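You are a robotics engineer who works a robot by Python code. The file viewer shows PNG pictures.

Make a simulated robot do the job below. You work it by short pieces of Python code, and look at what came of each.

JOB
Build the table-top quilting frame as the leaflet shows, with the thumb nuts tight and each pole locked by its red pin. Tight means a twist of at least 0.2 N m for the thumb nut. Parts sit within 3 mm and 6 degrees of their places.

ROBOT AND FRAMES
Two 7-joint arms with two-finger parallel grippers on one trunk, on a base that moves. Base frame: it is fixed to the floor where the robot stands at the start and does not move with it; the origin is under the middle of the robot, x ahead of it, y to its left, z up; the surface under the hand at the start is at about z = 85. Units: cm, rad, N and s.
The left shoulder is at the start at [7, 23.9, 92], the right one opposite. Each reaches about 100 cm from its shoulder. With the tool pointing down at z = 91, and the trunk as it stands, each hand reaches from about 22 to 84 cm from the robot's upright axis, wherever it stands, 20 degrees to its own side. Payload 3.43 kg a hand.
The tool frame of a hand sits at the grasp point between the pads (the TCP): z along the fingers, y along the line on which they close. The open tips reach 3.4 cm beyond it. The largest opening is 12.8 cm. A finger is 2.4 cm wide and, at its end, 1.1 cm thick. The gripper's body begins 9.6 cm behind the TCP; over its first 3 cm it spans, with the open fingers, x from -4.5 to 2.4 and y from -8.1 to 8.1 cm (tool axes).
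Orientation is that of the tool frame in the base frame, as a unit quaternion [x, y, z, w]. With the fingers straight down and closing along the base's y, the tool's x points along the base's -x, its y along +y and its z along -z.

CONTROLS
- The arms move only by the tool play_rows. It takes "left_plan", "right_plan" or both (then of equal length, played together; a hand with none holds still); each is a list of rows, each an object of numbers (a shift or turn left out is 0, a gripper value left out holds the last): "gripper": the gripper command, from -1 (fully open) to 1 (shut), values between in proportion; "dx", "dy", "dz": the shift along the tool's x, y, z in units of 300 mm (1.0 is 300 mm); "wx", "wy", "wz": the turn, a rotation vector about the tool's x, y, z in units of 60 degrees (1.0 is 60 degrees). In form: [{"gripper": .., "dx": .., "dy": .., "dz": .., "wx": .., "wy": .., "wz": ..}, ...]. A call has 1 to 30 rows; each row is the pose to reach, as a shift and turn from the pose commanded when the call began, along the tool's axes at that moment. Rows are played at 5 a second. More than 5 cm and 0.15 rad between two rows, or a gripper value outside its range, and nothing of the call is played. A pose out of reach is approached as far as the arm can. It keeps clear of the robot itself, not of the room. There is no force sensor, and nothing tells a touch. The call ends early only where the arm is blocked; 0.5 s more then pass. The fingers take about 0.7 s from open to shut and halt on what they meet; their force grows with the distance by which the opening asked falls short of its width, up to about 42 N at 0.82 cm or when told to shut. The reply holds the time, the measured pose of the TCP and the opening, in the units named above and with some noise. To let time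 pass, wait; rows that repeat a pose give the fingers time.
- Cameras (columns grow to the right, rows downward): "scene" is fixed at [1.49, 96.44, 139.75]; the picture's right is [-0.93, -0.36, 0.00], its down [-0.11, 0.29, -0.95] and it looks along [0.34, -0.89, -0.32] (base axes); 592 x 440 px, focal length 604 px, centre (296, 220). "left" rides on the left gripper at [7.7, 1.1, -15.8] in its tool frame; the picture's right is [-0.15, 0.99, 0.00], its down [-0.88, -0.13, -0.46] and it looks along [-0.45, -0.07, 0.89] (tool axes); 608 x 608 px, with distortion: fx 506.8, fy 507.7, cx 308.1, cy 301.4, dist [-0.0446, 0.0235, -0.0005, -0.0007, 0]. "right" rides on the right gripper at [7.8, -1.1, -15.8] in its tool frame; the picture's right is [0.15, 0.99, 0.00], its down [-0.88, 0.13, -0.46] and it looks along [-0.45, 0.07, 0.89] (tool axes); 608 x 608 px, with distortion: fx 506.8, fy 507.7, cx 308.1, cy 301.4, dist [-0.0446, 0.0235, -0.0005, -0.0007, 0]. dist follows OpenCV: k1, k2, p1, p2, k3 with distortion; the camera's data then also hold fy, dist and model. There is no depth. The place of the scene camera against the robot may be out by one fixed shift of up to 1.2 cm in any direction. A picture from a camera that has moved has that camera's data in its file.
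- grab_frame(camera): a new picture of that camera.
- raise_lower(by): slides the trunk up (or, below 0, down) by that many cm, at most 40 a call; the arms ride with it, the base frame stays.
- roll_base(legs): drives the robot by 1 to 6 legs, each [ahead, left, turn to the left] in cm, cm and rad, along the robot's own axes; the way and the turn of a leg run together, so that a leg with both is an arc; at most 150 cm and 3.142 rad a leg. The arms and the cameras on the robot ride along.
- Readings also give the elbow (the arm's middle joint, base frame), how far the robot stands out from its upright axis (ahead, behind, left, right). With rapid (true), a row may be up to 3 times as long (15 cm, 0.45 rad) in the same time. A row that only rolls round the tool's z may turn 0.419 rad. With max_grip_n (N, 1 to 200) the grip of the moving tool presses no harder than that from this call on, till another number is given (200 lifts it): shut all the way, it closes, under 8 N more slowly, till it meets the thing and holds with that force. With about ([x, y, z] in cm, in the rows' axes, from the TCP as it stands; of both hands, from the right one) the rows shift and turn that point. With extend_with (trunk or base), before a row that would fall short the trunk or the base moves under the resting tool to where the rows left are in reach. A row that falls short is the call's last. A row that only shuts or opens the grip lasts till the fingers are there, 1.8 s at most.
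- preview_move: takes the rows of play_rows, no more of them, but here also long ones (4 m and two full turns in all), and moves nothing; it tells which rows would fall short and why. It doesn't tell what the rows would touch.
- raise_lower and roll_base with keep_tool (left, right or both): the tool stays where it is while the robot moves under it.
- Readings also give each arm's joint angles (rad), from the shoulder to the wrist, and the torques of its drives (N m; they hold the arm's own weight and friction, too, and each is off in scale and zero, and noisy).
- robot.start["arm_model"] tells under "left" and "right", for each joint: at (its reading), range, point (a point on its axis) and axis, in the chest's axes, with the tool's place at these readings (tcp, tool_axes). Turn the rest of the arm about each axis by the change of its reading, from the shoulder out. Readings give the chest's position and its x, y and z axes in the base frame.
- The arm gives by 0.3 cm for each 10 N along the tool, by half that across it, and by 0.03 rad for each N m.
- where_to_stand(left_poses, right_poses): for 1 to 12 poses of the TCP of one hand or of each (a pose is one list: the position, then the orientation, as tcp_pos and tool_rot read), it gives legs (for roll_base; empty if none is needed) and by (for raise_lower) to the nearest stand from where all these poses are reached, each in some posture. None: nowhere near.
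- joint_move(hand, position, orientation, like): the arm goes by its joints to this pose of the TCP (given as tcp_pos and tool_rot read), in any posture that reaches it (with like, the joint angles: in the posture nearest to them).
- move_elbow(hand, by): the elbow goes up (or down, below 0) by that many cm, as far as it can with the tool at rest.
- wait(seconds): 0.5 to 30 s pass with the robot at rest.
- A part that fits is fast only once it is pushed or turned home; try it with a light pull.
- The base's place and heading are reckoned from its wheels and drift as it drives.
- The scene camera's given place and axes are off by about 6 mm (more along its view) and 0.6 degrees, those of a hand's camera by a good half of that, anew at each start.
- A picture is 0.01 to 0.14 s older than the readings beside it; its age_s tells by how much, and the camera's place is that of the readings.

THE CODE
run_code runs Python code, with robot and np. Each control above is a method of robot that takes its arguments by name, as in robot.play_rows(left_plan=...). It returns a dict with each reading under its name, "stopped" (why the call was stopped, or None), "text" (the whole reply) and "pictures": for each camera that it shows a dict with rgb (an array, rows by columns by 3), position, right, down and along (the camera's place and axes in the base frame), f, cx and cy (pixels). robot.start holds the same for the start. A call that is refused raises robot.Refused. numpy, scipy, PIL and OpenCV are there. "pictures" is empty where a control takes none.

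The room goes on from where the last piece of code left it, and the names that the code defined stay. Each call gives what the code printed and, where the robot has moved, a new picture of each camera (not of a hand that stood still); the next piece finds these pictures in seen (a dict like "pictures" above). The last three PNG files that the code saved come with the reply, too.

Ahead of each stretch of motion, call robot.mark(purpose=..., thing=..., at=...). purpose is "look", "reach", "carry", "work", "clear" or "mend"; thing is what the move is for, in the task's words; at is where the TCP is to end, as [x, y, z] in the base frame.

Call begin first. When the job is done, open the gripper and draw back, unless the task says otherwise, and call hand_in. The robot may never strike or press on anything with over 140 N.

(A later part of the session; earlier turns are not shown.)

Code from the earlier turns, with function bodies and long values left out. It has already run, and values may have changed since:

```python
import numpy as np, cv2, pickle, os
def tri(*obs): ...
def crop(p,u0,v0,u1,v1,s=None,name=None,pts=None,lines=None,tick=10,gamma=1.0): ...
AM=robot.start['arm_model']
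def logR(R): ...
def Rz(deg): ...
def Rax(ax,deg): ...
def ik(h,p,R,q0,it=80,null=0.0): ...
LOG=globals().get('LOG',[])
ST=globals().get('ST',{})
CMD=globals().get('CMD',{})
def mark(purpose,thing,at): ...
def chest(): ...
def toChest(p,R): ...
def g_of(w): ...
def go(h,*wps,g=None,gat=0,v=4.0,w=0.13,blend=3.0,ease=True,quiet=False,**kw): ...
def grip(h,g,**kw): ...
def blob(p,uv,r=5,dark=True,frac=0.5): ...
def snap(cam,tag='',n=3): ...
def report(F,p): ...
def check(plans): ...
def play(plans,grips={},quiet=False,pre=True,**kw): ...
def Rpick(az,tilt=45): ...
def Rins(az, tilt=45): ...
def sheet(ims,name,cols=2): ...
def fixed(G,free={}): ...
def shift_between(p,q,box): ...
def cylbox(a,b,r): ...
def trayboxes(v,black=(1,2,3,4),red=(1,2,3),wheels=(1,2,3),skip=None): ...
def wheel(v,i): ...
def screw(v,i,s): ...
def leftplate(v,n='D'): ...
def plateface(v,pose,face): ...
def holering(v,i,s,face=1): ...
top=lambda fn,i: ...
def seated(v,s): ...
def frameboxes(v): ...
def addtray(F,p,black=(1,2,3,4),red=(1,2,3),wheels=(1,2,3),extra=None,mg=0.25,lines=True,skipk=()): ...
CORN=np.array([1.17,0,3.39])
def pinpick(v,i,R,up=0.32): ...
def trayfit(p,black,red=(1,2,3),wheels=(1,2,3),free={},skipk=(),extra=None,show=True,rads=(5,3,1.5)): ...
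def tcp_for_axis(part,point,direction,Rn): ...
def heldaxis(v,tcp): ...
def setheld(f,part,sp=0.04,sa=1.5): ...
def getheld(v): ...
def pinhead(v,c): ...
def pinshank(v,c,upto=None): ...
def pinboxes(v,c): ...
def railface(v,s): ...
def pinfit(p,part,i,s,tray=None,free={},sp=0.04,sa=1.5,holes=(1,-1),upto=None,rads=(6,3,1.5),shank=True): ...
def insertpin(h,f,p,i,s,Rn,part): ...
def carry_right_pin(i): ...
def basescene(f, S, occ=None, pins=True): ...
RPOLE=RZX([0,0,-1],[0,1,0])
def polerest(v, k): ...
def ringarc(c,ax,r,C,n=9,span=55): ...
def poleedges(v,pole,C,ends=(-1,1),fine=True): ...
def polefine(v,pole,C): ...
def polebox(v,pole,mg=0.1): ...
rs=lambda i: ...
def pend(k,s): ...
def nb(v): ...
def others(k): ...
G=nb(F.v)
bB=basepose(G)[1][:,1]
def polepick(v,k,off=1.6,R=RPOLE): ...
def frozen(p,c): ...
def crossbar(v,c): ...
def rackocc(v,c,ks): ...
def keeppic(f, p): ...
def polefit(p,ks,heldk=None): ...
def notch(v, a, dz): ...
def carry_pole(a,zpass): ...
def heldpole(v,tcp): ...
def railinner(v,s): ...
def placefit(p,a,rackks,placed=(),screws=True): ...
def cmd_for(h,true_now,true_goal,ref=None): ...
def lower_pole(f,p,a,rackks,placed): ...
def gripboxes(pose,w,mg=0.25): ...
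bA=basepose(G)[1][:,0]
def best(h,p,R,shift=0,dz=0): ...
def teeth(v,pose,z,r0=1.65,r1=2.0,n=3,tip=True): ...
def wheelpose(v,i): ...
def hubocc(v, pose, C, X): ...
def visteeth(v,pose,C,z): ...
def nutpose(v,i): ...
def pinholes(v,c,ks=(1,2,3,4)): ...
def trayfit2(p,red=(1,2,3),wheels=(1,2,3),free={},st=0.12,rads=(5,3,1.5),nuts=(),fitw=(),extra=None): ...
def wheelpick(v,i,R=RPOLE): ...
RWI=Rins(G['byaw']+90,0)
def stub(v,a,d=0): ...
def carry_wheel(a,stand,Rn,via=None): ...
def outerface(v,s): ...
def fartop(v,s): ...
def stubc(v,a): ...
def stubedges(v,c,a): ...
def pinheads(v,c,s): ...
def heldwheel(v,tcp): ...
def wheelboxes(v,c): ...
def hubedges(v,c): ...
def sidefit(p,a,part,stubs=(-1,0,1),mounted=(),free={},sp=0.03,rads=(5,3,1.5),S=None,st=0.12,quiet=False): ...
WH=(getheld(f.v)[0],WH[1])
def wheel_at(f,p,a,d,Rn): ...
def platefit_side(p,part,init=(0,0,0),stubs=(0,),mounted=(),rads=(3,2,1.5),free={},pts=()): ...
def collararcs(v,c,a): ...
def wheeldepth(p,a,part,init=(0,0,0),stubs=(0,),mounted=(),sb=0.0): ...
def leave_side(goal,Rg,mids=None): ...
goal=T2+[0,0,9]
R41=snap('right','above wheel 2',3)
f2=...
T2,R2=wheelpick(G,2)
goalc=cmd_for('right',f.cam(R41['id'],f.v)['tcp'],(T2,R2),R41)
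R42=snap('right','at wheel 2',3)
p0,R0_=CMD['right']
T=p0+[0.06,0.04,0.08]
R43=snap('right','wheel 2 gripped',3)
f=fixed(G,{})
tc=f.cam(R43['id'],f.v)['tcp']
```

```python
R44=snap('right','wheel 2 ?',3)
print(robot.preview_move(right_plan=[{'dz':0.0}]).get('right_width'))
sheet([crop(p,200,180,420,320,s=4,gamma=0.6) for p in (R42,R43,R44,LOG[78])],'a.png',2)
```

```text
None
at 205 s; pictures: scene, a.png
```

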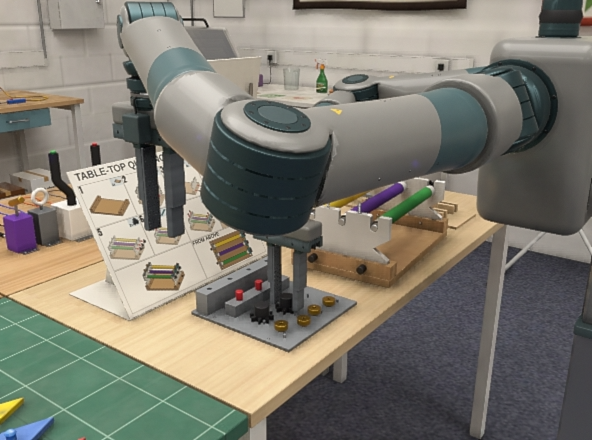

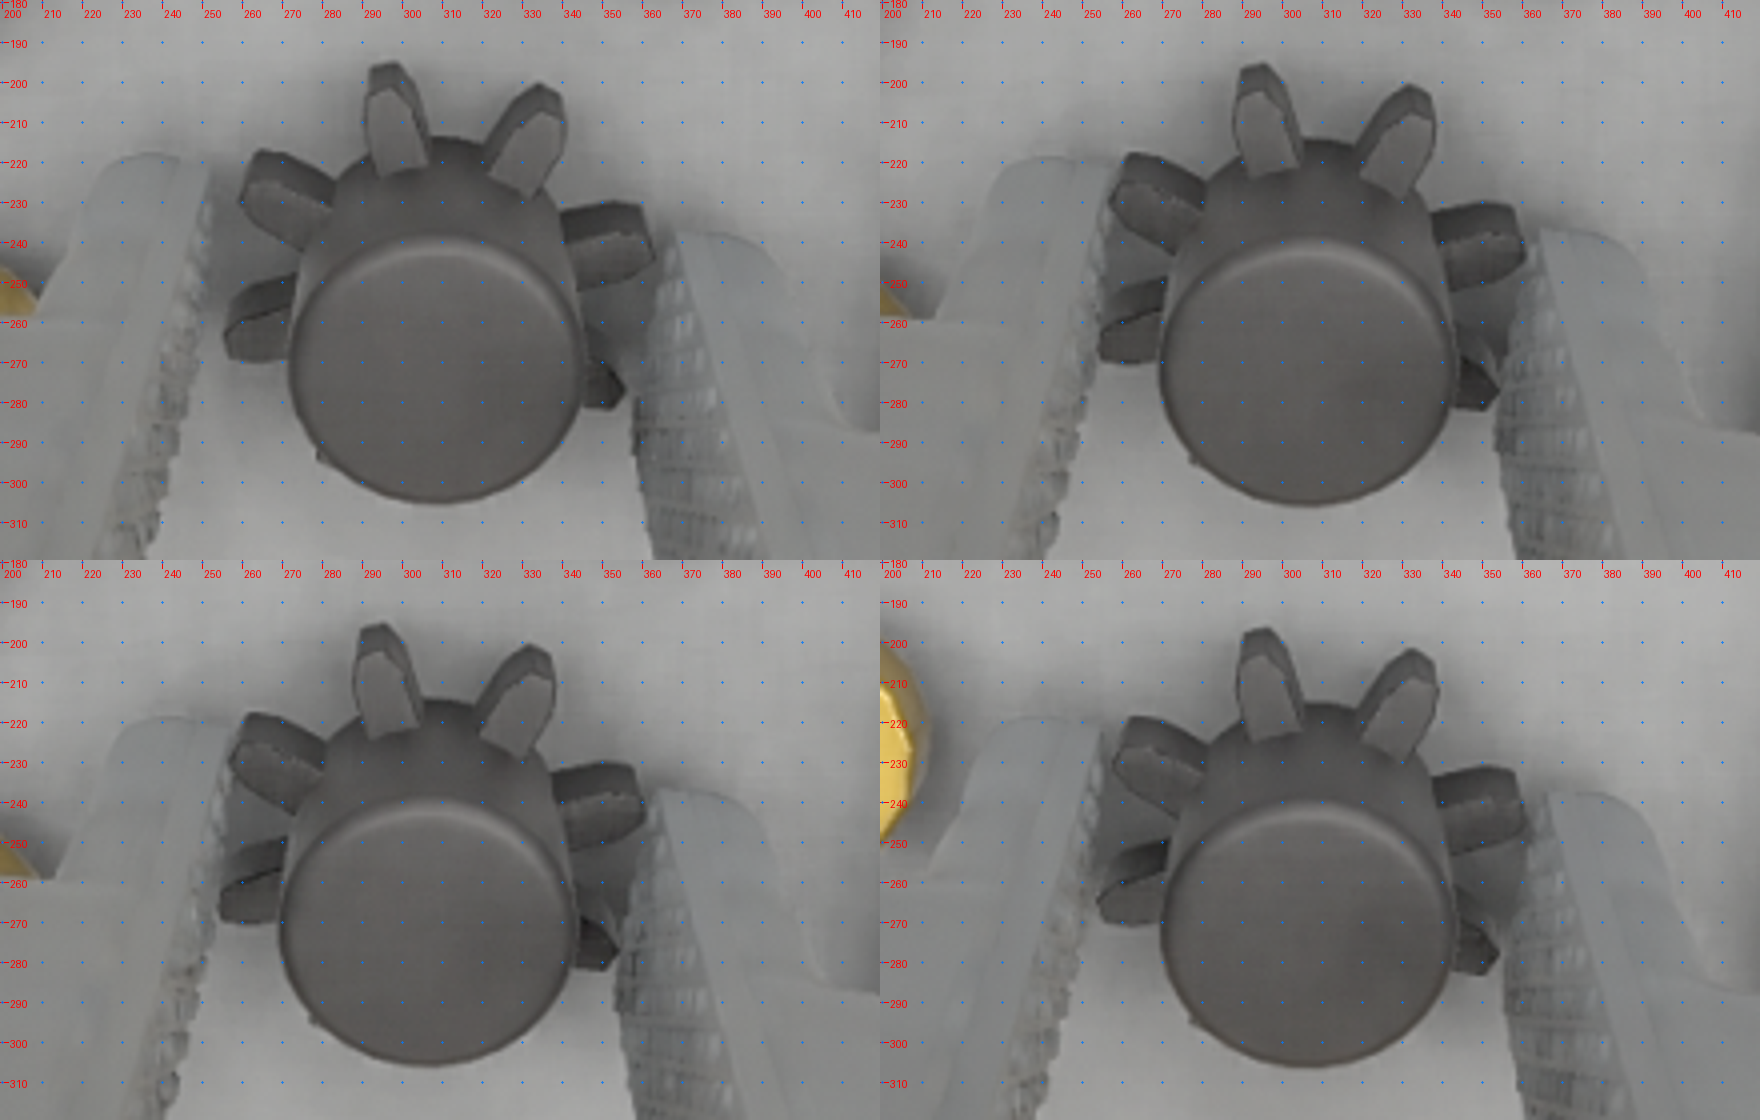

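```python
p0,R0_=CMD['right']; T=p0+[-0.04,0.0,0.22]; mark('mend','wheel',T)
play({'right':[(p0,R0_),(T,R0_),(T,R0_)]},{'right':[g_of(4.7),None,None]})
grip('right',1.0)
R43=snap('right','wheel 2 gripped',3)
f=fixed(G,{}); f.pic(R43,st=0.12,sr=0.003); setheld(f,(WH[0]+[0,0,0.2],WH[1]),0.1,1.0); addtray(f,R43,(),(1,2,3),(2,3)); f.edges(R43,pinholes,sig=0.6,along=0.5)
f.edges(R43,hubedges,sig=0.8,along=0.7,mg=0.05); f.solve(rads=(3,2,1.5)); report(f,R43)
tc=f.cam(R43['id'],f.v)['tcp']; print('from the tray',tc[1].T@(wheelpose(G,2)[0]-tc[0]),getheld(f.v))
sheet([crop(p,255,180,365,315,s=7,gamma=0.6) for p in (LOG[79],R43)],'a.png',2)
```

```text
right t=206.1 tcp [38.97  9.91 90.53] err [0.09 0.03 0.01] [-0.2   0.01 -0.28] width 4.73 q [ 1.48 -0.27 -1.83  1.52 -1.66  1.34  0.25] stopped None
right t=206.6 tcp [38.9   9.94 90.42] err [ 0.02  0.06 -0.1 ] [-0.29  0.08 -0.12] width 2.77 q [ 1.48 -0.27 -1.83  1.52 -1.66  1.34  0.25] stopped None
edges: 96:65/65 0.23 96:10/10 0.15 96:34/34 0.28 96:34/34 0.30 96:12/12 0.06 96:20/20 0.09
qx=0.007(0.031)  qy=-0.012(0.026)  qz=4.743(0.082)  qb=-0.011(0.681)  qg=0.173(0.574)
   pic 96 [ 0.06 -0.01 -0.02] [ 0.1   0.08 -0.08];
  pic 96 read - fit: [-0.04  0.06 -0.06] [-0.22 -0.13  0.07]
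  pic 96 cam - fit: [-0.06 -0.05  0.11] [-0.01  0.04  0.04]
  pic 96 cmd - fit: [-0.07  0.    0.03] [ 0.07 -0.21  0.19]
from the tray [-0.057  0.009  4.808] (array([ 0.007, -0.012,  4.743]), array([-0.   ,  0.003,  1.   ]))
at 207 s; pictures: scene, right, a.png
```

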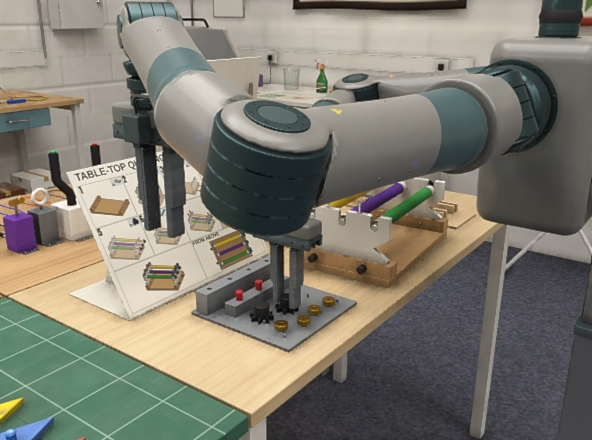

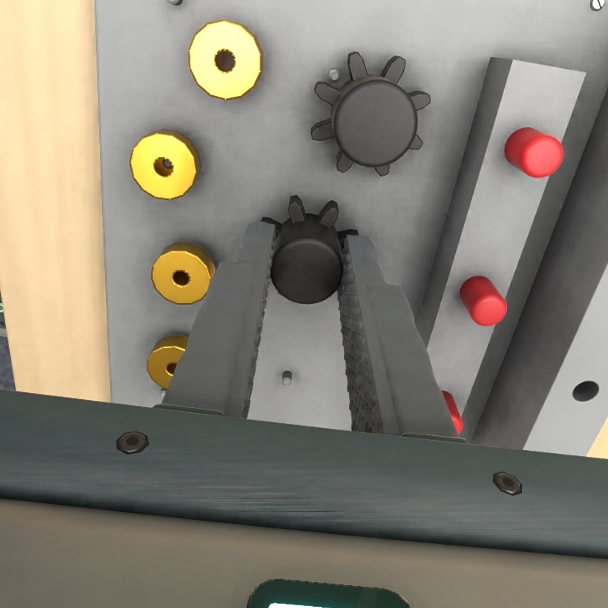

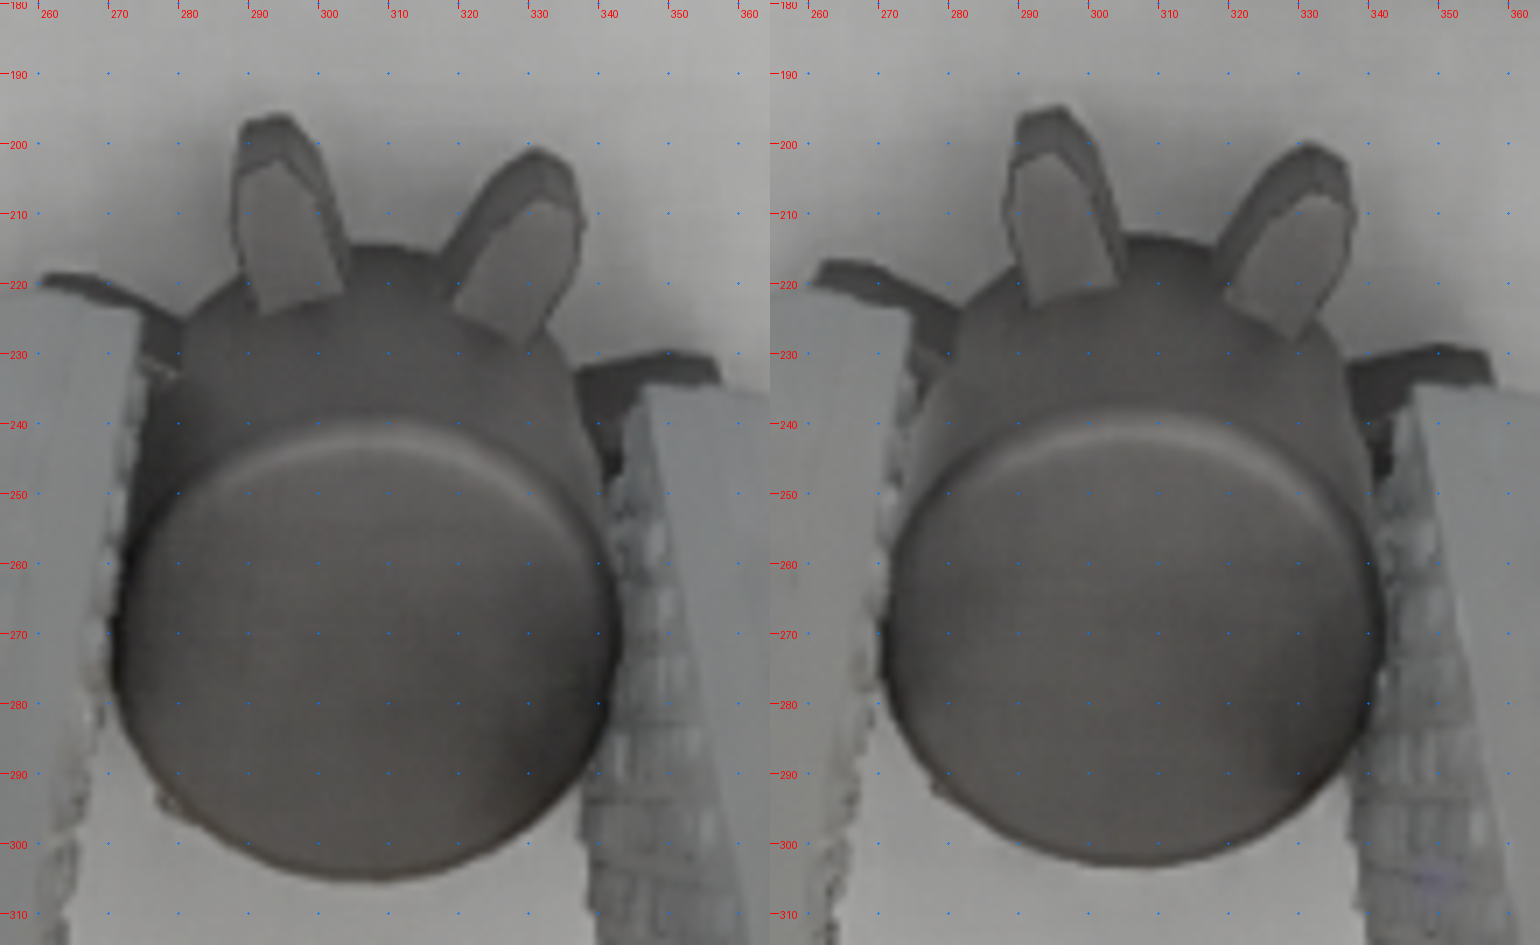

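```python
WH1=WH; WH=(np.array([-0.005,0,4.765]),np.array([-0.002,0,1.0]))
print(stub(G,0,1.2),stubc(G,0))
carry_wheel(0,1.2,RWI)
R45=snap('right','wheel before purple stub',3); S26=snap('scene','',3)
fw=sidefit(R45,0,WH,stubs=(1,),mounted=(-1,),rads=(3,2,1.5),free={'Cr':0.5}); fw.draw(R45,box=(60,100,560,440)).save('a.png')
f=wheeldepth(R45,0,WH,(0.0,0.1,-0.15),stubs=(1,),mounted=(-1,))
```

```text
[ 43.394 -50.493  97.399] [ 43.286 -49.308  97.404]
lowest over the frame 104.00142617750565 rows 27
right t=213.0 tcp [ 43.54 -55.18  97.43] err [-0.23  0.06  0.04] [-0.09  0.17 -0.26] width 2.77 q [ 0.81  1.22 -1.34  1.25 -0.12  1.61 -2.12] stopped None
edges: 97:19/20 0.09 97:53/53 0.29 97:24/24 0.09 97:55/58 0.25 97:5/11 0.85 97:17/19 0.62
Cr=-0.523(0.253)  qx=-0.008(0.016)  qy=-0.015(0.026)  qz=4.762(0.027)  qb=-0.068(0.273)  qg=0.121(0.574)
   pic 97 [ 0.04 -0.13 -0.16] [ 0.29 -0.01 -0.04];
  pic 97 read - fit: [-0.08  0.18  0.2 ] [-0.35 -0.   -0.08]
  pic 97 cam - fit: [-0.24  0.06  0.09] [-0.2   0.12  0.15]
  pic 97 cmd - fit: [0.15 0.12 0.16] [-0.26 -0.17  0.19]
wheel face against the stub end [-0.144 -1.296 -0.147] axis [0.005 1.    0.006]
edges: 97:19/20 0.09 97:44/52 0.18 97:24/24 0.11 97:19/19 0.34 97:12/12 0.11
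Cr=1.393(0.330)  S1b=-0.142(0.041)  S2b=0.063(0.037)  qx=-0.008(0.016)  qy=-0.015(0.026)  qz=4.762(0.027)  qb=-0.068(0.273)  qg=0.121(0.574)
   pic 97 [-0.    0.03 -0.12] [-0.07 -0.01  0.07];
wheel face in the plate frame [-0.239 -3.522 -2.609] on the stub [-0.183 -0.996 -0.139]
at 213 s; pictures: scene, right, a.png
```

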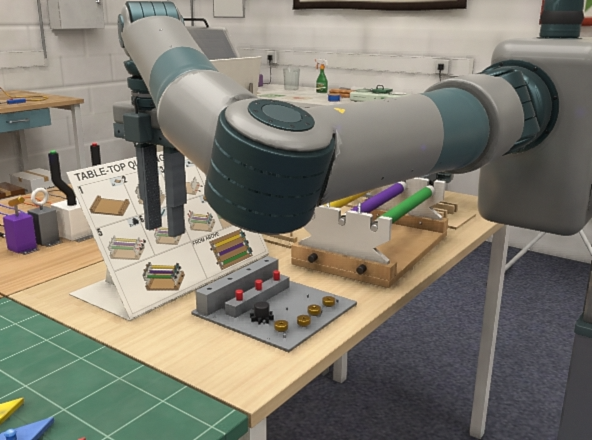

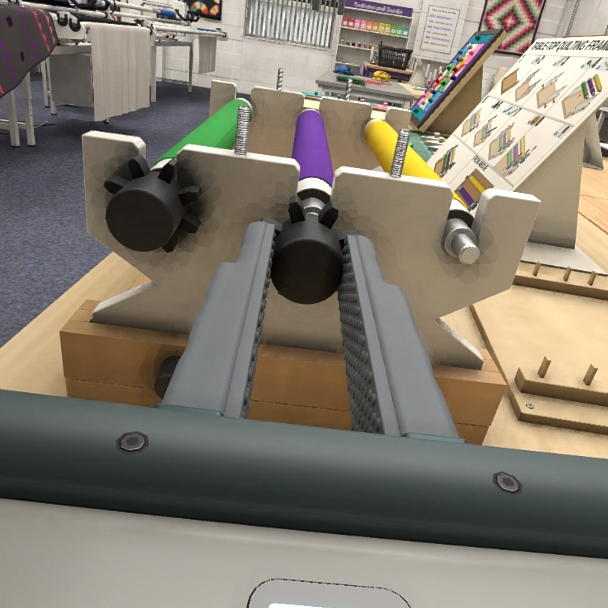

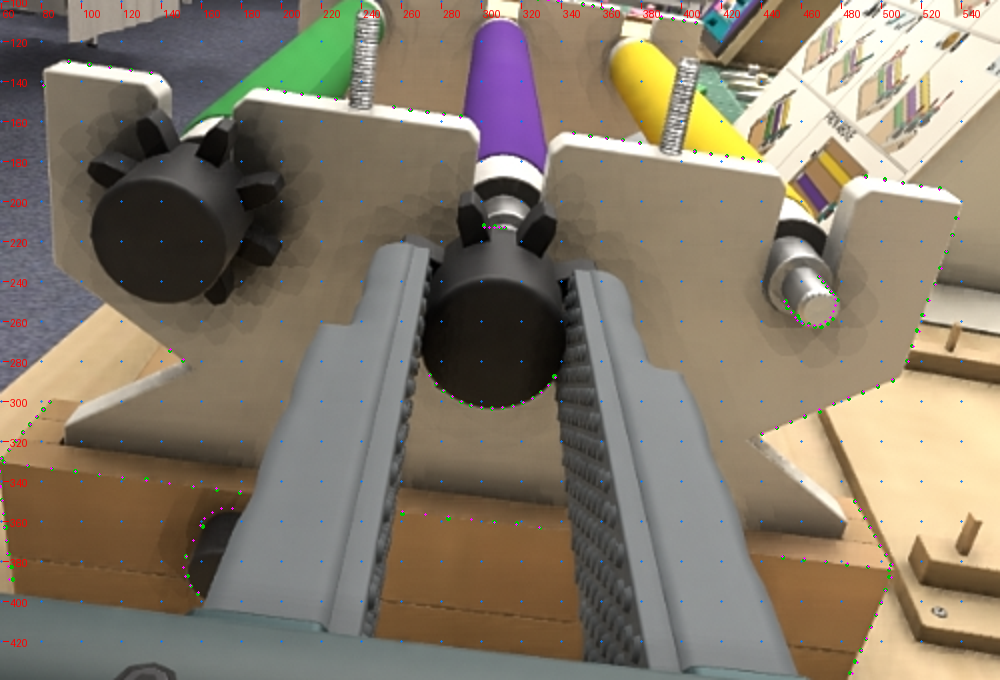

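```python
A=wheel_at(fw,R45,0,0.5,RWI); B=wheel_at(fw,R45,0,-0.9,RWI); off=bA*0.02
mark('work','wheel',wheel_at(fw,R45,0,-2.0,RWI)[0])
go('right',(A[0]+off,A[1]),(B[0]+off,B[1]),v=0.5,blend=0.2,ease=False)
R46=snap('right','wheel on purple stub',3); S27=snap('scene','',3)
f=wheeldepth(R46,0,WH,(0.0,0.05,-0.12),stubs=(1,),mounted=(-1,),sb=-0.1)
for b in [(290,240,420,290),(330,205,390,235),(400,178,442,196)]: print(b,shift_between(S26,S27,b)[0].round(2))
```

```text
right t=214.4 tcp [ 43.52 -53.02  97.55] err [-0.24  0.02 -0.01] [ 0.09 -0.19 -0.28] width 2.77 q [ 0.8   1.22 -1.33  1.33 -0.12  1.54 -2.11] stopped None
edges: 99:20/20 0.16 99:44/51 0.22 99:24/24 0.10 99:19/19 0.26 99:12/12 0.04
Cr=1.341(0.305)  S1b=-0.090(0.035)  S2b=0.037(0.032)  qx=0.001(0.016)  qy=-0.016(0.025)  qz=4.759(0.027)  qb=0.007(0.271)  qg=0.078(0.572)
   pic 99 [-0.03  0.11 -0.13] [-0.07  0.    0.07];
wheel face in the plate frame [-0.087 -1.283 -2.517] on the stub [-0.031  1.186  0.009]
(290, 240, 420, 290) [-0.06  0.08]
(330, 205, 390, 235) [0.   0.08]
(400, 178, 442, 196) [0.09 0.11]
at 214 s; pictures: scene, right
```

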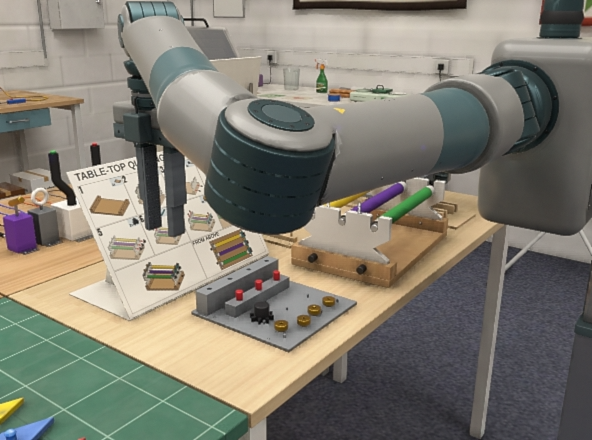

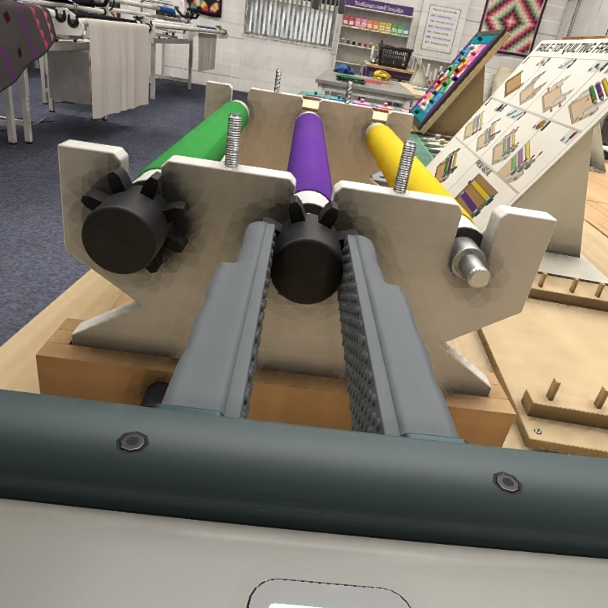

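```python
p0,R0_=CMD['right']; T=p0+bB*1.1+bA*0.04
go('right',(T,R0_),v=0.4,ease=False)
R47=snap('right','wheel 2 pushed',3); S28=snap('scene','',3)
f=wheeldepth(R47,0,WH,(0.0,-0.2,-0.16),stubs=(1,),mounted=(-1,),sb=0.0)
for b in [(290,240,420,290),(330,205,390,235),(400,178,442,196)]: print(b,shift_between(S27,S28,b)[0].round(2))
```

```text
right t=215.5 tcp [ 43.52 -52.12  97.61] err [-0.2  -0.18  0.05] [ 0.03 -0.15 -0.45] width 2.77 q [ 0.8   1.22 -1.33  1.36 -0.12  1.51 -2.11] stopped None
edges: 101:20/20 0.12 101:42/51 0.12 101:24/24 0.10 101:19/19 0.22 101:12/12 0.07
Cr=0.102(0.320)  S1b=-0.015(0.034)  S2b=-0.005(0.032)  qx=-0.004(0.015)  qy=-0.012(0.025)  qz=4.764(0.027)  qb=-0.080(0.269)  qg=0.076(0.572)
   pic 101 [-0.04 -0.21 -0.17] [-0.02 -0.01 -0.03];
wheel face in the plate frame [-0.062 -0.552 -2.549] on the stub [-0.006  1.788  0.005]
(290, 240, 420, 290) [-0.01  0.04]
(330, 205, 390, 235) [-0.58  0.29]
(400, 178, 442, 196) [-0.33  0.1 ]
at 215 s; pictures: scene, right
```

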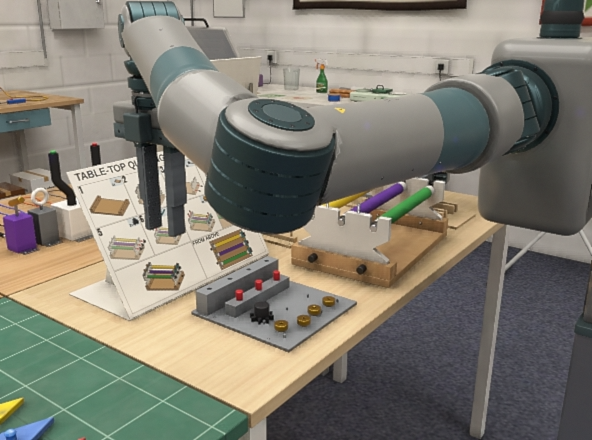

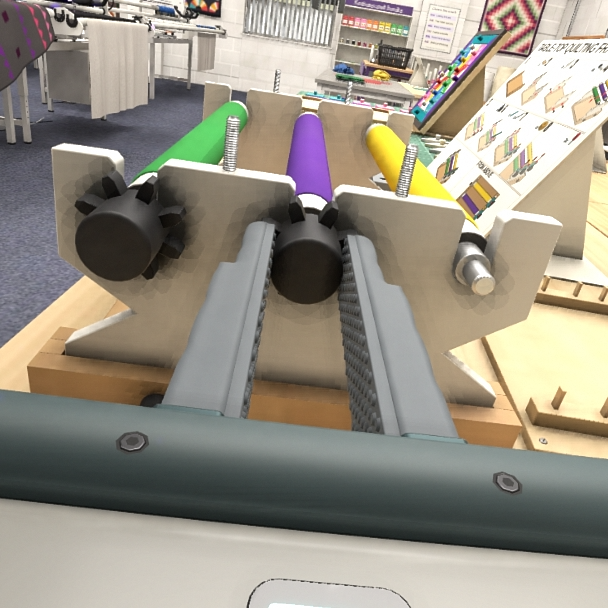

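```python
p0,R0_=CMD['right']; T=p0-bB*0.7
go('right',(T,R0_),v=0.4,ease=False)
R48=snap('right','wheel 2 pulled',3)
f=wheeldepth(R48,0,WH,(0.0,0.2,-0.14),stubs=(1,),mounted=(-1,),sb=0.0)
sheet([crop(p,265,160,355,250,s=6) for p in (R47,R48)],'a.png',2)
print(np.array(AM['right']['range']))
T3=wheelpose(G,3)[0]+[0,0,4.77]
q2=np.array([1.48,-0.27,-1.83,1.52,-1.66,1.34,0.25])
for name,R in [('vert',Rz(3.1)@RPOLE)]+[('tilt%d'%t,Rz(3.1)@RPOLE@Rax([0,1,0],t)) for t in(-10,10)]:
    for dz in (0,10):
        q,e,m=ik('right',*toChest(T3+[0,0,dz],R),q2,it=100,null=0.2); print(name,R[:,2].round(2),dz,q.round(2),round(e,2),round(m,2))
```

```text
right t=216.4 tcp [ 43.43 -52.51  97.57] err [-0.34  0.13  0.01] [ 0.12 -0.01 -0.45] width 2.77 q [ 0.8   1.22 -1.33  1.34 -0.12  1.53 -2.11] stopped None
edges: 103:20/20 0.10 103:44/51 0.21 103:24/24 0.12 103:18/19 0.25 103:12/12 0.04
Cr=1.233(0.298)  S1b=-0.131(0.033)  S2b=0.031(0.030)  qx=-0.005(0.015)  qy=-0.011(0.025)  qz=4.763(0.027)  qb=-0.078(0.270)  qg=0.067(0.572)
   pic 103 [-0.05  0.14 -0.11] [-0.05 -0.08  0.09];
wheel face in the plate frame [-0.077 -0.783 -2.517] on the stub [-0.02   1.722  0.022]
[[-1.152  2.967]
 [-0.401  2.566]
 [-2.566  2.566]
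 [ 0.035  2.513]
 [-2.862  2.862]
 [-2.007  2.007]
 [-3.002  3.002]]
vert [ 0.  0. -1.] 0 [ 1.44 -0.4  -1.8   1.26 -1.64  1.37  0.06] 0.02 0.0
vert [ 0.  0. -1.] 10 [ 1.66 -0.39 -1.75  1.32 -1.44  1.39  0.07] 0.0 0.01
tilt-10 [ 0.01 -0.17 -0.98] 0 [ 1.37 -0.4  -1.75  1.1  -1.69  1.59 -0.  ] 9.48 0.0
tilt-10 [ 0.01 -0.17 -0.98] 10 [ 1.62 -0.4  -1.72  1.17 -1.46  1.6   0.02] 8.52 0.0
tilt10 [-0.01  0.17 -0.98] 0 [ 1.41 -0.29 -1.76  1.41 -1.72  1.23  0.1 ] 0.0 0.11
tilt10 [-0.01  0.17 -0.98] 10 [ 1.62 -0.29 -1.71  1.47 -1.53  1.25  0.12] 0.0 0.11
at 216 s; pictures: scene, right, a.png
```

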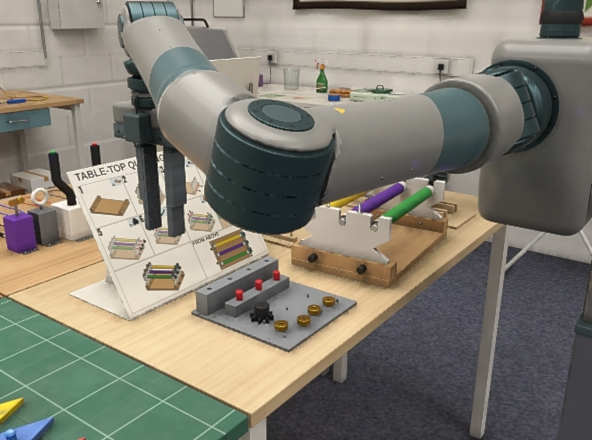

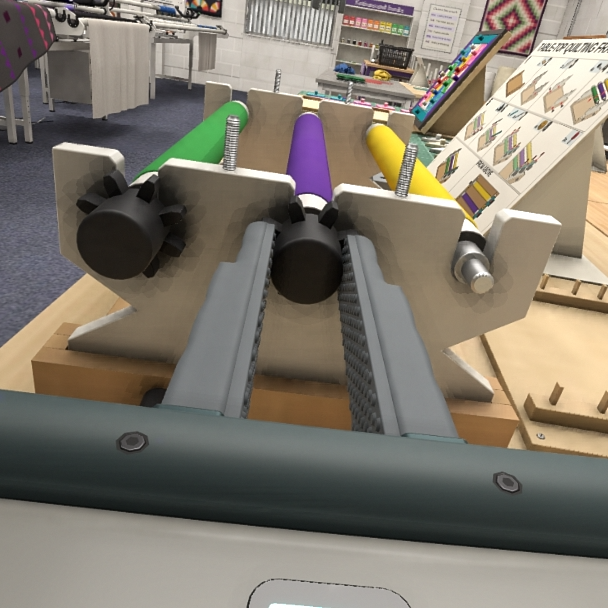

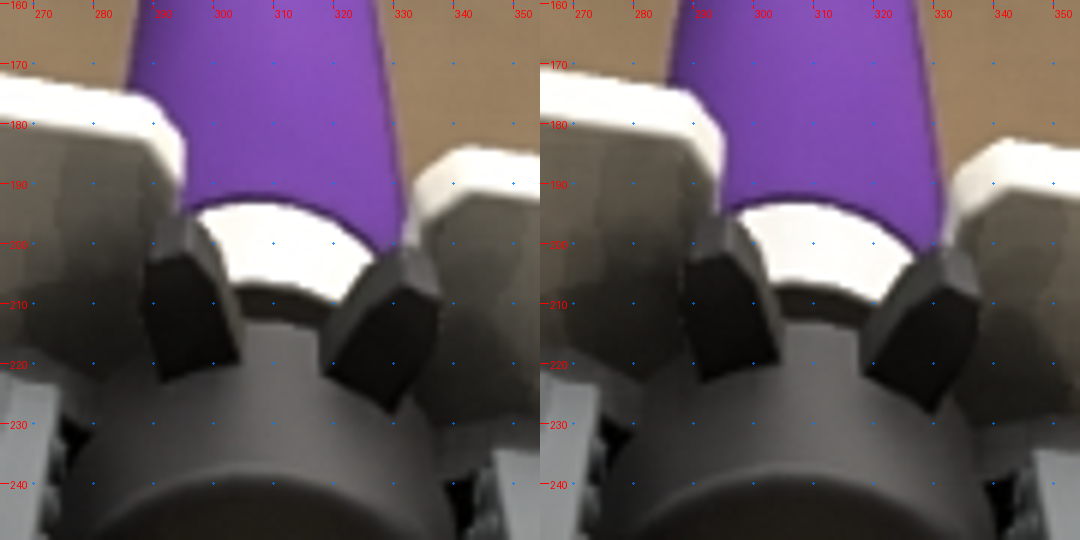

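```python
print(chest()[0], AM['right']['point'][0], AM['right']['point'][3], AM['right']['point'][5], AM['right']['tcp'])
def tryik(h,p,R,q0,dch=(0,0,0),null=0.3):
    q,e,m=ik(h,*toChest(np.asarray(p)-np.array(dch),R),q0,it=120,null=null); return q,e,m
for dz in (0,-5,-10,-15):
    q,e,m=tryik('right',T3,Rz(3.1)@RPOLE,q2,(0,0,dz)); print('vert trunk',dz,q.round(2),round(e,2),round(m,2))
for az,t in [(93.1,10),(93.1,15),(48.1,10),(48.1,15),(48.1,20),(3.1,20)]:
    q0=q2.copy(); q0[6]=-2.8+(93-az)/57
    for dz in(0,9):
        q,e,m=tryik('right',T3+[0,0,dz],Rpick(az,t),q0); print('pick',az,t,dz,q.round(2),round(e,2),round(m,2))
qn=np.array(ST['right_joint angles'])
for t in (0,10,15,20):
    Rn=Rins(G['byaw']+90,t); b=np.radians(t); part=(np.array([-np.sin(b)*1.5,0,4.8]),np.array([np.sin(b),0,np.cos(b)]))
    print((Rpick(90,t).T@[0,0,-1]).round(2),(Rn.T@bB).round(2))
    for d in(-1.6,5):
        T=stub(G,1,d)-Rn[:,2]*4.8; q,e,m=tryik('right',T,Rn,qn); print('ins',t,d,q.round(2),round(e,2),round(m,2))
```

```text
[ -3.59  -13.267 126.87 ] [6.73, -16.21, 0.08] [13.31, -48.65, 34.53] [41.96, -42.13, 51.28] [42.07, -42.16, 27.69]
vert trunk 0 [ 1.44 -0.4  -1.8   1.26 -1.64  1.37  0.06] 0.02 0.0
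vert trunk -5 [ 1.55 -0.4  -1.77  1.3  -1.54  1.38  0.07] 0.0 0.0
vert trunk -10 [ 1.66 -0.39 -1.75  1.32 -1.44  1.39  0.07] 0.0 0.01
vert trunk -15 [ 1.77 -0.39 -1.72  1.32 -1.34  1.4   0.05] 0.0 0.01
pick 93.1 10 0 [ 1.46 -0.31 -1.83  1.41 -1.66  1.16 -3.  ] 0.79 0.0
pick 93.1 10 9 [ 1.59 -0.29 -1.71  1.46 -1.56  1.25 -3.  ] 0.42 0.0
pick 93.1 15 0 [ 1.45 -0.26 -1.83  1.47 -1.7   1.08 -3.  ] 0.09 0.0
pick 93.1 15 9 [ 1.59 -0.24 -1.71  1.53 -1.59  1.17 -2.99] 0.0 0.01
pick 48.1 10 0 [ 1.47 -0.34 -1.84  1.45 -1.79  1.23 -2.13] 0.0 0.06
pick 48.1 10 9 [ 1.65 -0.33 -1.76  1.5  -1.63  1.26 -2.13] 0.0 0.07
pick 48.1 15 0 [ 1.48 -0.31 -1.86  1.53 -1.89  1.18 -2.04] 0.0 0.09
pick 48.1 15 9 [ 1.66 -0.31 -1.78  1.59 -1.72  1.2  -2.04] 0.0 0.1
pick 48.1 20 0 [ 1.47 -0.29 -1.88  1.6  -2.01  1.15 -1.95] 0.0 0.11
pick 48.1 20 9 [ 1.67 -0.28 -1.8   1.66 -1.83  1.16 -1.95] 0.0 0.12
pick 3.1 20 0 [ 1.45 -0.4  -1.87  1.46 -2.    1.43 -1.21] 2.56 0.0
pick 3.1 20 9 [ 1.68 -0.4  -1.8   1.53 -1.79  1.41 -1.2 ] 2.45 0.0
[0. 0. 1.] [ 0. -0.  1.]
ins 0 -1.6 [ 0.64  0.96 -0.77  1.06 -0.45  1.7  -1.82] 0.0 0.31
ins 0 5 [ 0.78  0.93 -0.88  0.75 -0.43  1.92 -1.9 ] 0.0 0.09
[0.17 0.   0.98] [ 0.17 -0.    0.98]
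ins 10 -1.6 [ 0.7   1.04 -0.83  1.19 -0.53  1.59 -1.78] 0.0 0.42
ins 10 5 [ 0.81  1.02 -0.93  0.92 -0.51  1.78 -1.87] 0.0 0.22
[0.26 0.   0.97] [ 0.26 -0.    0.97]
ins 15 -1.6 [ 0.73  1.07 -0.87  1.25 -0.58  1.54 -1.74] 0.0 0.47
ins 15 5 [ 0.84  1.06 -0.96  1.   -0.56  1.72 -1.84] 0.0 0.29
[0.34 0.   0.94] [ 0.34 -0.    0.94]
ins 20 -1.6 [ 0.78  1.11 -0.91  1.31 -0.64  1.49 -1.7 ] 0.0 0.52
ins 20 5 [ 0.87  1.1  -0.98  1.08 -0.61  1.66 -1.81] 0.0 0.34
at 216 s; pictures: none, as the robot has not moved
```

```python
print('peg',tri((R41,blob(R41,(325,62),4,dark=False)),(R43,blob(R43,(334,74),5,dark=False))))
print('peg of wheel 1',tri((R41,(290.5,295)),(R43,(286.5,380))))
sheet([crop(R41,310,45,345,80,s=12,tick=5),crop(R43,318,58,353,93,s=12,tick=5),crop(R41,275,280,310,315,s=12,tick=5),crop(R43,270,360,305,395,s=12,tick=5)],'a.png',4)
tw=16; b=np.radians(tw); aW=np.array([np.sin(b),0,np.cos(b)]); s=np.array(CORN)@aW+1.38-2.7*aW[2]
WH3=(np.array([0,0,2.7])+s*aW,aW); R3=Rpick(45+G['w3p'],tw); T3=wheelpose(G,3)[0]-R3@WH3[0]; print(WH3,T3,R3@aW)
w=logR(R3.T@RWI); print(np.degrees(np.linalg.norm(w)))
goal=T3+[0,0,8]
P=leave_side(goal,R3); print(len(P),check({'right':P}))
q=np.array(ST['right_joint angles'])
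for a in P[::2]:
    q,e,m=ik('right',*toChest(a[0],a[1]),q,it=40,null=0.1); print(a[0].round(1),a[1][:,2].round(2),a[1][:,0].round(2),q.round(2),round(e,2))
```

```text
peg (array([38.797, 16.906, 87.714]), array([0.1, 0.1]))
peg of wheel 1 (array([38.844,  3.338, 86.971]), array([0., 0.]))
(array([0.652, 0.   , 4.974]), array([0.276, 0.   , 0.961])) [39.98  15.022 90.634] [ 0.  0. -1.]
152.5520942503674
28 every row is in reach
[ 43.9 -54.7  97.6] [-0.08  1.   -0.  ] [-0.  0.  1.] [ 0.65  1.18 -1.06  1.24 -0.22  1.63 -2.02] 0.0
[ 44.2 -58.5 103.2] [-0.08  1.   -0.  ] [-0.  0.  1.] [ 0.62  1.22 -0.9   1.23 -0.24  1.72 -1.89] 0.0
[ 44.3 -55.8 106.8] [-0.19  0.98 -0.08] [-0.16  0.05  0.99] [ 0.67  1.21 -0.8   1.33 -0.36  1.73 -1.9 ] 0.0
[ 44.3 -52.2 107.9] [-0.3   0.93 -0.19] [-0.36  0.07  0.93] [ 0.75  1.16 -0.78  1.41 -0.49  1.75 -1.97] 0.0
[ 44.4 -48.7 109. ] [-0.39  0.87 -0.32] [-0.55  0.06  0.83] [ 0.85  1.12 -0.81  1.51 -0.61  1.74 -2.05] 0.0
[ 44.5 -45.1 110.1] [-0.43  0.78 -0.46] [-0.71  0.02  0.7 ] [ 0.98  1.08 -0.87  1.61 -0.72  1.73 -2.13] 0.0
[ 44.4 -40.8 110.9] [-0.43  0.68 -0.59] [-0.84 -0.05  0.55] [ 1.1   1.04 -0.96  1.73 -0.83  1.68 -2.18] 0.0
[ 43.5 -32.5 110.6] [-0.39  0.58 -0.71] [-0.91 -0.14  0.39] [ 1.22  0.93 -1.07  1.89 -0.97  1.56 -2.15] 0.0
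[ 42.6 -24.3 110.2] [-0.32  0.48 -0.81] [-0.94 -0.25  0.23] [ 1.35  0.77 -1.2   2.01 -1.12  1.45 -2.09] 0.0
[ 41.8 -16.  109.8] [-0.22  0.39 -0.89] [-0.93 -0.37  0.07] [ 1.49  0.58 -1.36  2.06 -1.28  1.37 -2.03] 0.0
[ 40.9  -7.8 109.4] [-0.1   0.31 -0.94] [-0.87 -0.49 -0.07] [ 1.63  0.35 -1.5   2.05 -1.42  1.3  -1.97] 0.0
[ 40.1   0.4 108.8] [ 0.04  0.25 -0.97] [-0.77 -0.61 -0.19] [ 1.74  0.11 -1.61  1.97 -1.53  1.25 -1.95] 0.0
[ 40.    7.3 104.3] [ 0.11  0.22 -0.97] [-0.71 -0.66 -0.24] [ 1.73 -0.08 -1.71  1.84 -1.65  1.2  -1.95] 0.0
[40.  13.7 99.6] [ 0.17  0.21 -0.96] [-0.65 -0.71 -0.27] [ 1.67 -0.26 -1.78  1.67 -1.75  1.19 -1.98] 0.0
at 216 s; pictures: scene, a.png
```

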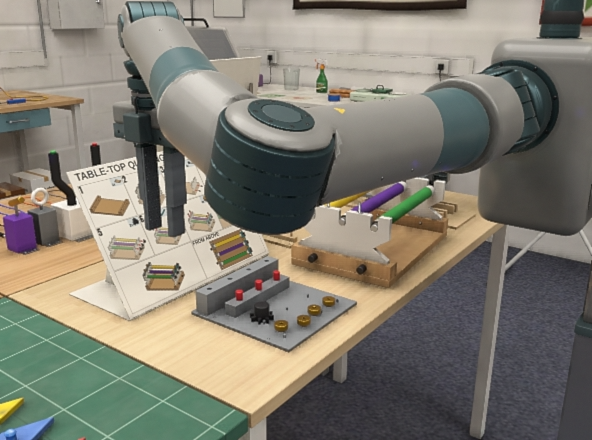

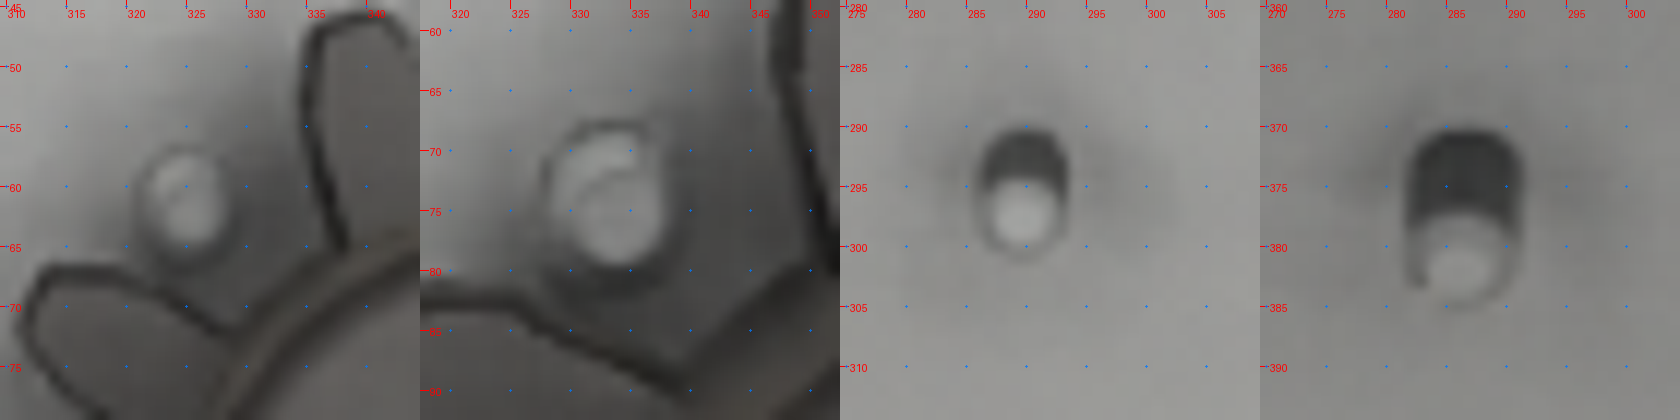

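```python
p0,R0_=CMD['right']; mark('clear','wheel',p0-bB*5.5)
play({'right':[(p0+bB*0.15,R0_)]*3},{'right':[g_of(4.8),None,None]})
mark('reach','wheel',T3)
play({'right':leave_side(goal,R3)})
R49=snap('right','above wheel 3',3)
f=trayfit2(R49,wheels=(3,),free={'w3u':0.05,'w3v':0.05,'w3p':1},fitw=(3,))
f.draw(R49,box=(0,0,608,440)).save('a.png')
```

```text
right t=217.1 tcp [ 43.47 -52.47  97.59] err [-0.28  0.03  0.03] [ 0.07 -0.08 -0.39] width 4.77 q [ 0.8   1.22 -1.33  1.34 -0.13  1.53 -2.11] stopped None
right t=224.1 tcp [39.93 15.34 98.64] err [-0.05  0.32  0.01] [-0.22 -0.09  0.07] width 4.77 q [ 1.5  -0.27 -1.66  1.63 -1.9   1.38 -2.04] stopped None
edges: 104:90/90 0.17 104:34/34 0.27 104:34/34 0.15 104:13/13 0.45 104:24/24 0.11 104:15/15 0.66 104:42/44 0.58
w3u=40.507(0.012)  w3v=15.615(0.012)  w3p=2.166(0.341)
   pic 104 [0.05 0.01 0.02] [ 0.06  0.2  -0.  ];
  pic 104 read - fit: [-0.06  0.13 -0.03] [-0.08 -0.22  0.12]
  pic 104 cam - fit: [-0.12  0.01  0.05] [-0.14 -0.2  -0.18]
  pic 104 cmd - fit: [-0.   -0.18 -0.04] [ 0.15 -0.13  0.04]
at 224 s; pictures: scene, right, a.png
```

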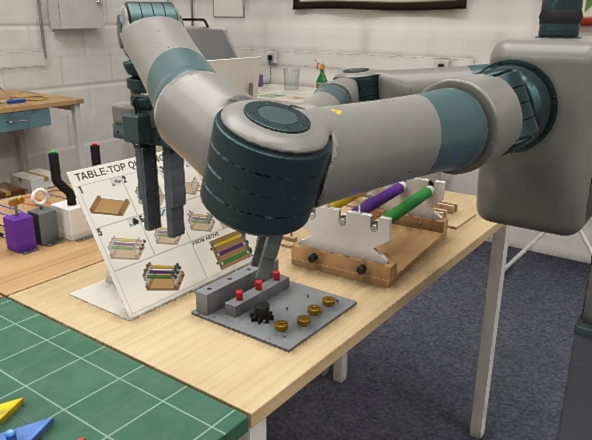

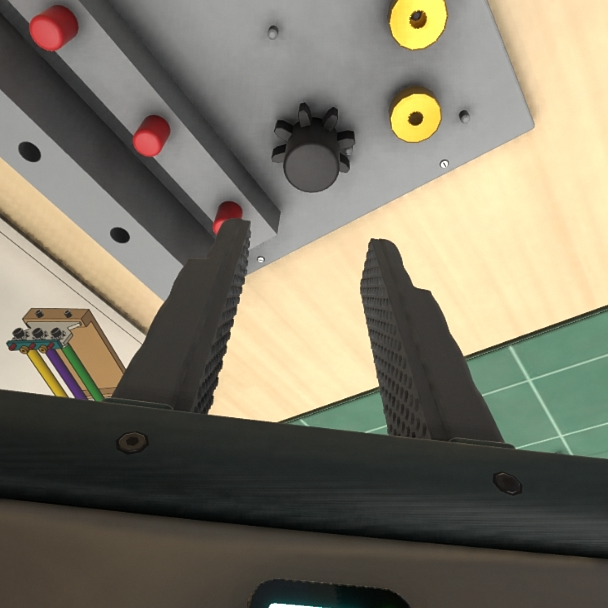

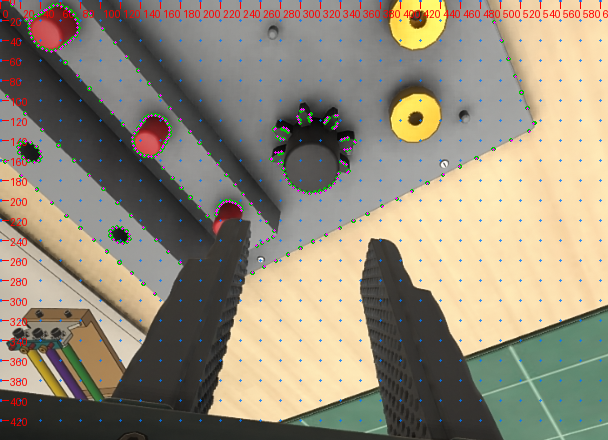

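```python
G['w3u'],G['w3v'],G['w3p']=40.49,15.59,2.8
R3=Rpick(45+G['w3p'],tw); T3=wheelpose(G,3)[0]-R3@WH3[0]
goalc=cmd_for('right',f.cam(R49['id'],f.v)['tcp'],(T3,R3),R49)
go('right',goalc,v=3.0)
R50=snap('right','at wheel 3',3)
f=trayfit2(R50,wheels=(3,),free={},fitw=(3,))
tc=f.cam(R50['id'],f.v)['tcp']; e=tc[0]-T3; print('off',e, 'corner above the tray',(tc[0]+tc[1]@CORN)[2]-G['tz'])
if np.abs(e).max()<0.25:
    p0,R0_=CMD['right']
    if np.abs(e).max()>0.08: play({'right':[(p0-e,R0_)]*2},{'right':[None,1.0]})
    else: grip('right',1.0)
    R51=snap('right','wheel 3 gripped',3)
    f=fixed(G,{}); f.pic(R51,st=0.12,sr=0.003); setheld(f,WH3,0.1,1.0); addtray(f,R51,(),(1,2,3),(3,)); f.edges(R51,pinholes,sig=0.6,along=0.5)
    f.edges(R51,hubedges,sig=0.8,along=0.7,mg=0.05); f.solve(rads=(3,2,1.5)); report(f,R51)
    tc=f.cam(R51['id'],f.v)['tcp']; print('from the tray',tc[1].T@(wheelpose(G,3)[0]-tc[0]),tc[1].T@[0,0,-1],getheld(f.v))
    f.draw(R51,box=(240,160,380,320),gamma=0.6).save('a.png')
```

```text
right t=225.5 tcp [39.95 14.98 90.67] err [-0.04  0.12  0.08] [-0.02 -0.12 -0.33] width 4.77 q [ 1.39 -0.27 -1.78  1.6  -2.01  1.29 -2.02] stopped None
edges: 105:68/68 0.24 105:0/0 0.00 105:34/34 0.29 105:0/0 0.00 105:12/12 0.07 105:15/15 0.27 105:22/41 0.54

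   pic 105 [-0.01 -0.12  0.09] [-0.01  0.06 -0.01];
  pic 105 read - fit: [-0.04  0.2  -0.11] [ 0.08 -0.08 -0.04]
  pic 105 cam - fit: [0.11 0.04 0.08] [-0.13 -0.09 -0.05]
  pic 105 cmd - fit: [-0.    0.08 -0.19] [0.1  0.04 0.29]
off [-0.001 -0.257  0.145] corner above the tray 1.5244176288238833
at 226 s; pictures: scene, right
```

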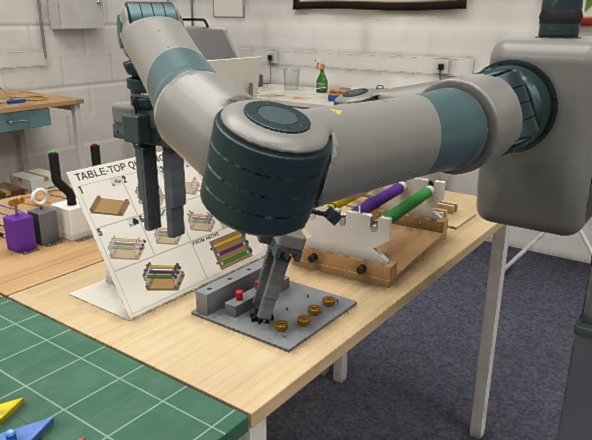

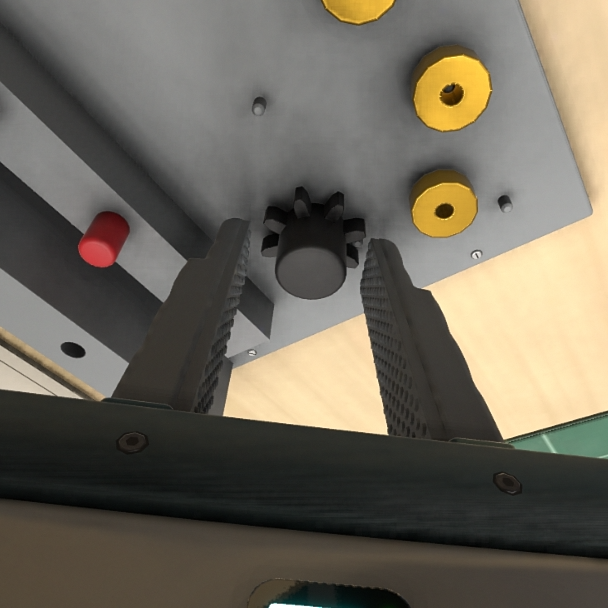

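```python
p0,R0_=CMD['right']
play({'right':[(p0-e,R0_)]*2},{'right':[None,1.0]})
if ST['right_width']>3: grip('right',1.0)
R51=snap('right','wheel 3 gripped',3)
f=fixed(G,{}); f.pic(R51,st=0.12,sr=0.003); setheld(f,WH3,0.1,1.0); addtray(f,R51,(),(1,2,3),(3,)); f.edges(R51,pinholes,sig=0.6,along=0.5)
f.edges(R51,hubedges,sig=0.8,along=0.7,mg=0.05); f.solve(rads=(3,2,1.5)); report(f,R51)
tc=f.cam(R51['id'],f.v)['tcp']; print('from the tray',tc[1].T@(wheelpose(G,3)[0]-tc[0]),tc[1].T@[0,0,-1],getheld(f.v))
f.draw(R51,box=(240,160,380,320),gamma=0.6).save('a.png')
```

```text
right t=226.5 tcp [40.1  15.26 90.57] err [0.12 0.15 0.12] [-0.16 -0.07 -0.45] width 2.78 q [ 1.39 -0.28 -1.78  1.58 -2.01  1.29 -2.02] stopped None
edges: 106:61/61 0.18 106:0/0 0.00 106:34/34 0.36 106:10/10 0.30 106:12/12 0.10 106:19/20 0.06
qx=0.679(0.030)  qy=0.001(0.025)  qz=4.975(0.070)  qb=15.998(0.909)  qg=0.010(0.603)
   pic 106 [-0.01 -0.07  0.07] [0.05 0.1  0.03];
  pic 106 read - fit: [ 0.06  0.18 -0.05] [-0.04 -0.08 -0.09]
  pic 106 cam - fit: [ 0.01 -0.03  0.06] [-0.13 -0.17 -0.1 ]
  pic 106 cmd - fit: [-0.06  0.03 -0.17] [ 0.12 -0.01  0.35]
from the tray [0.726 0.021 4.943] [0.277 0.001 0.961] (array([0.679, 0.001, 4.975]), array([0.276, 0.   , 0.961]))
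at 227 s; pictures: scene, right, a.png
```

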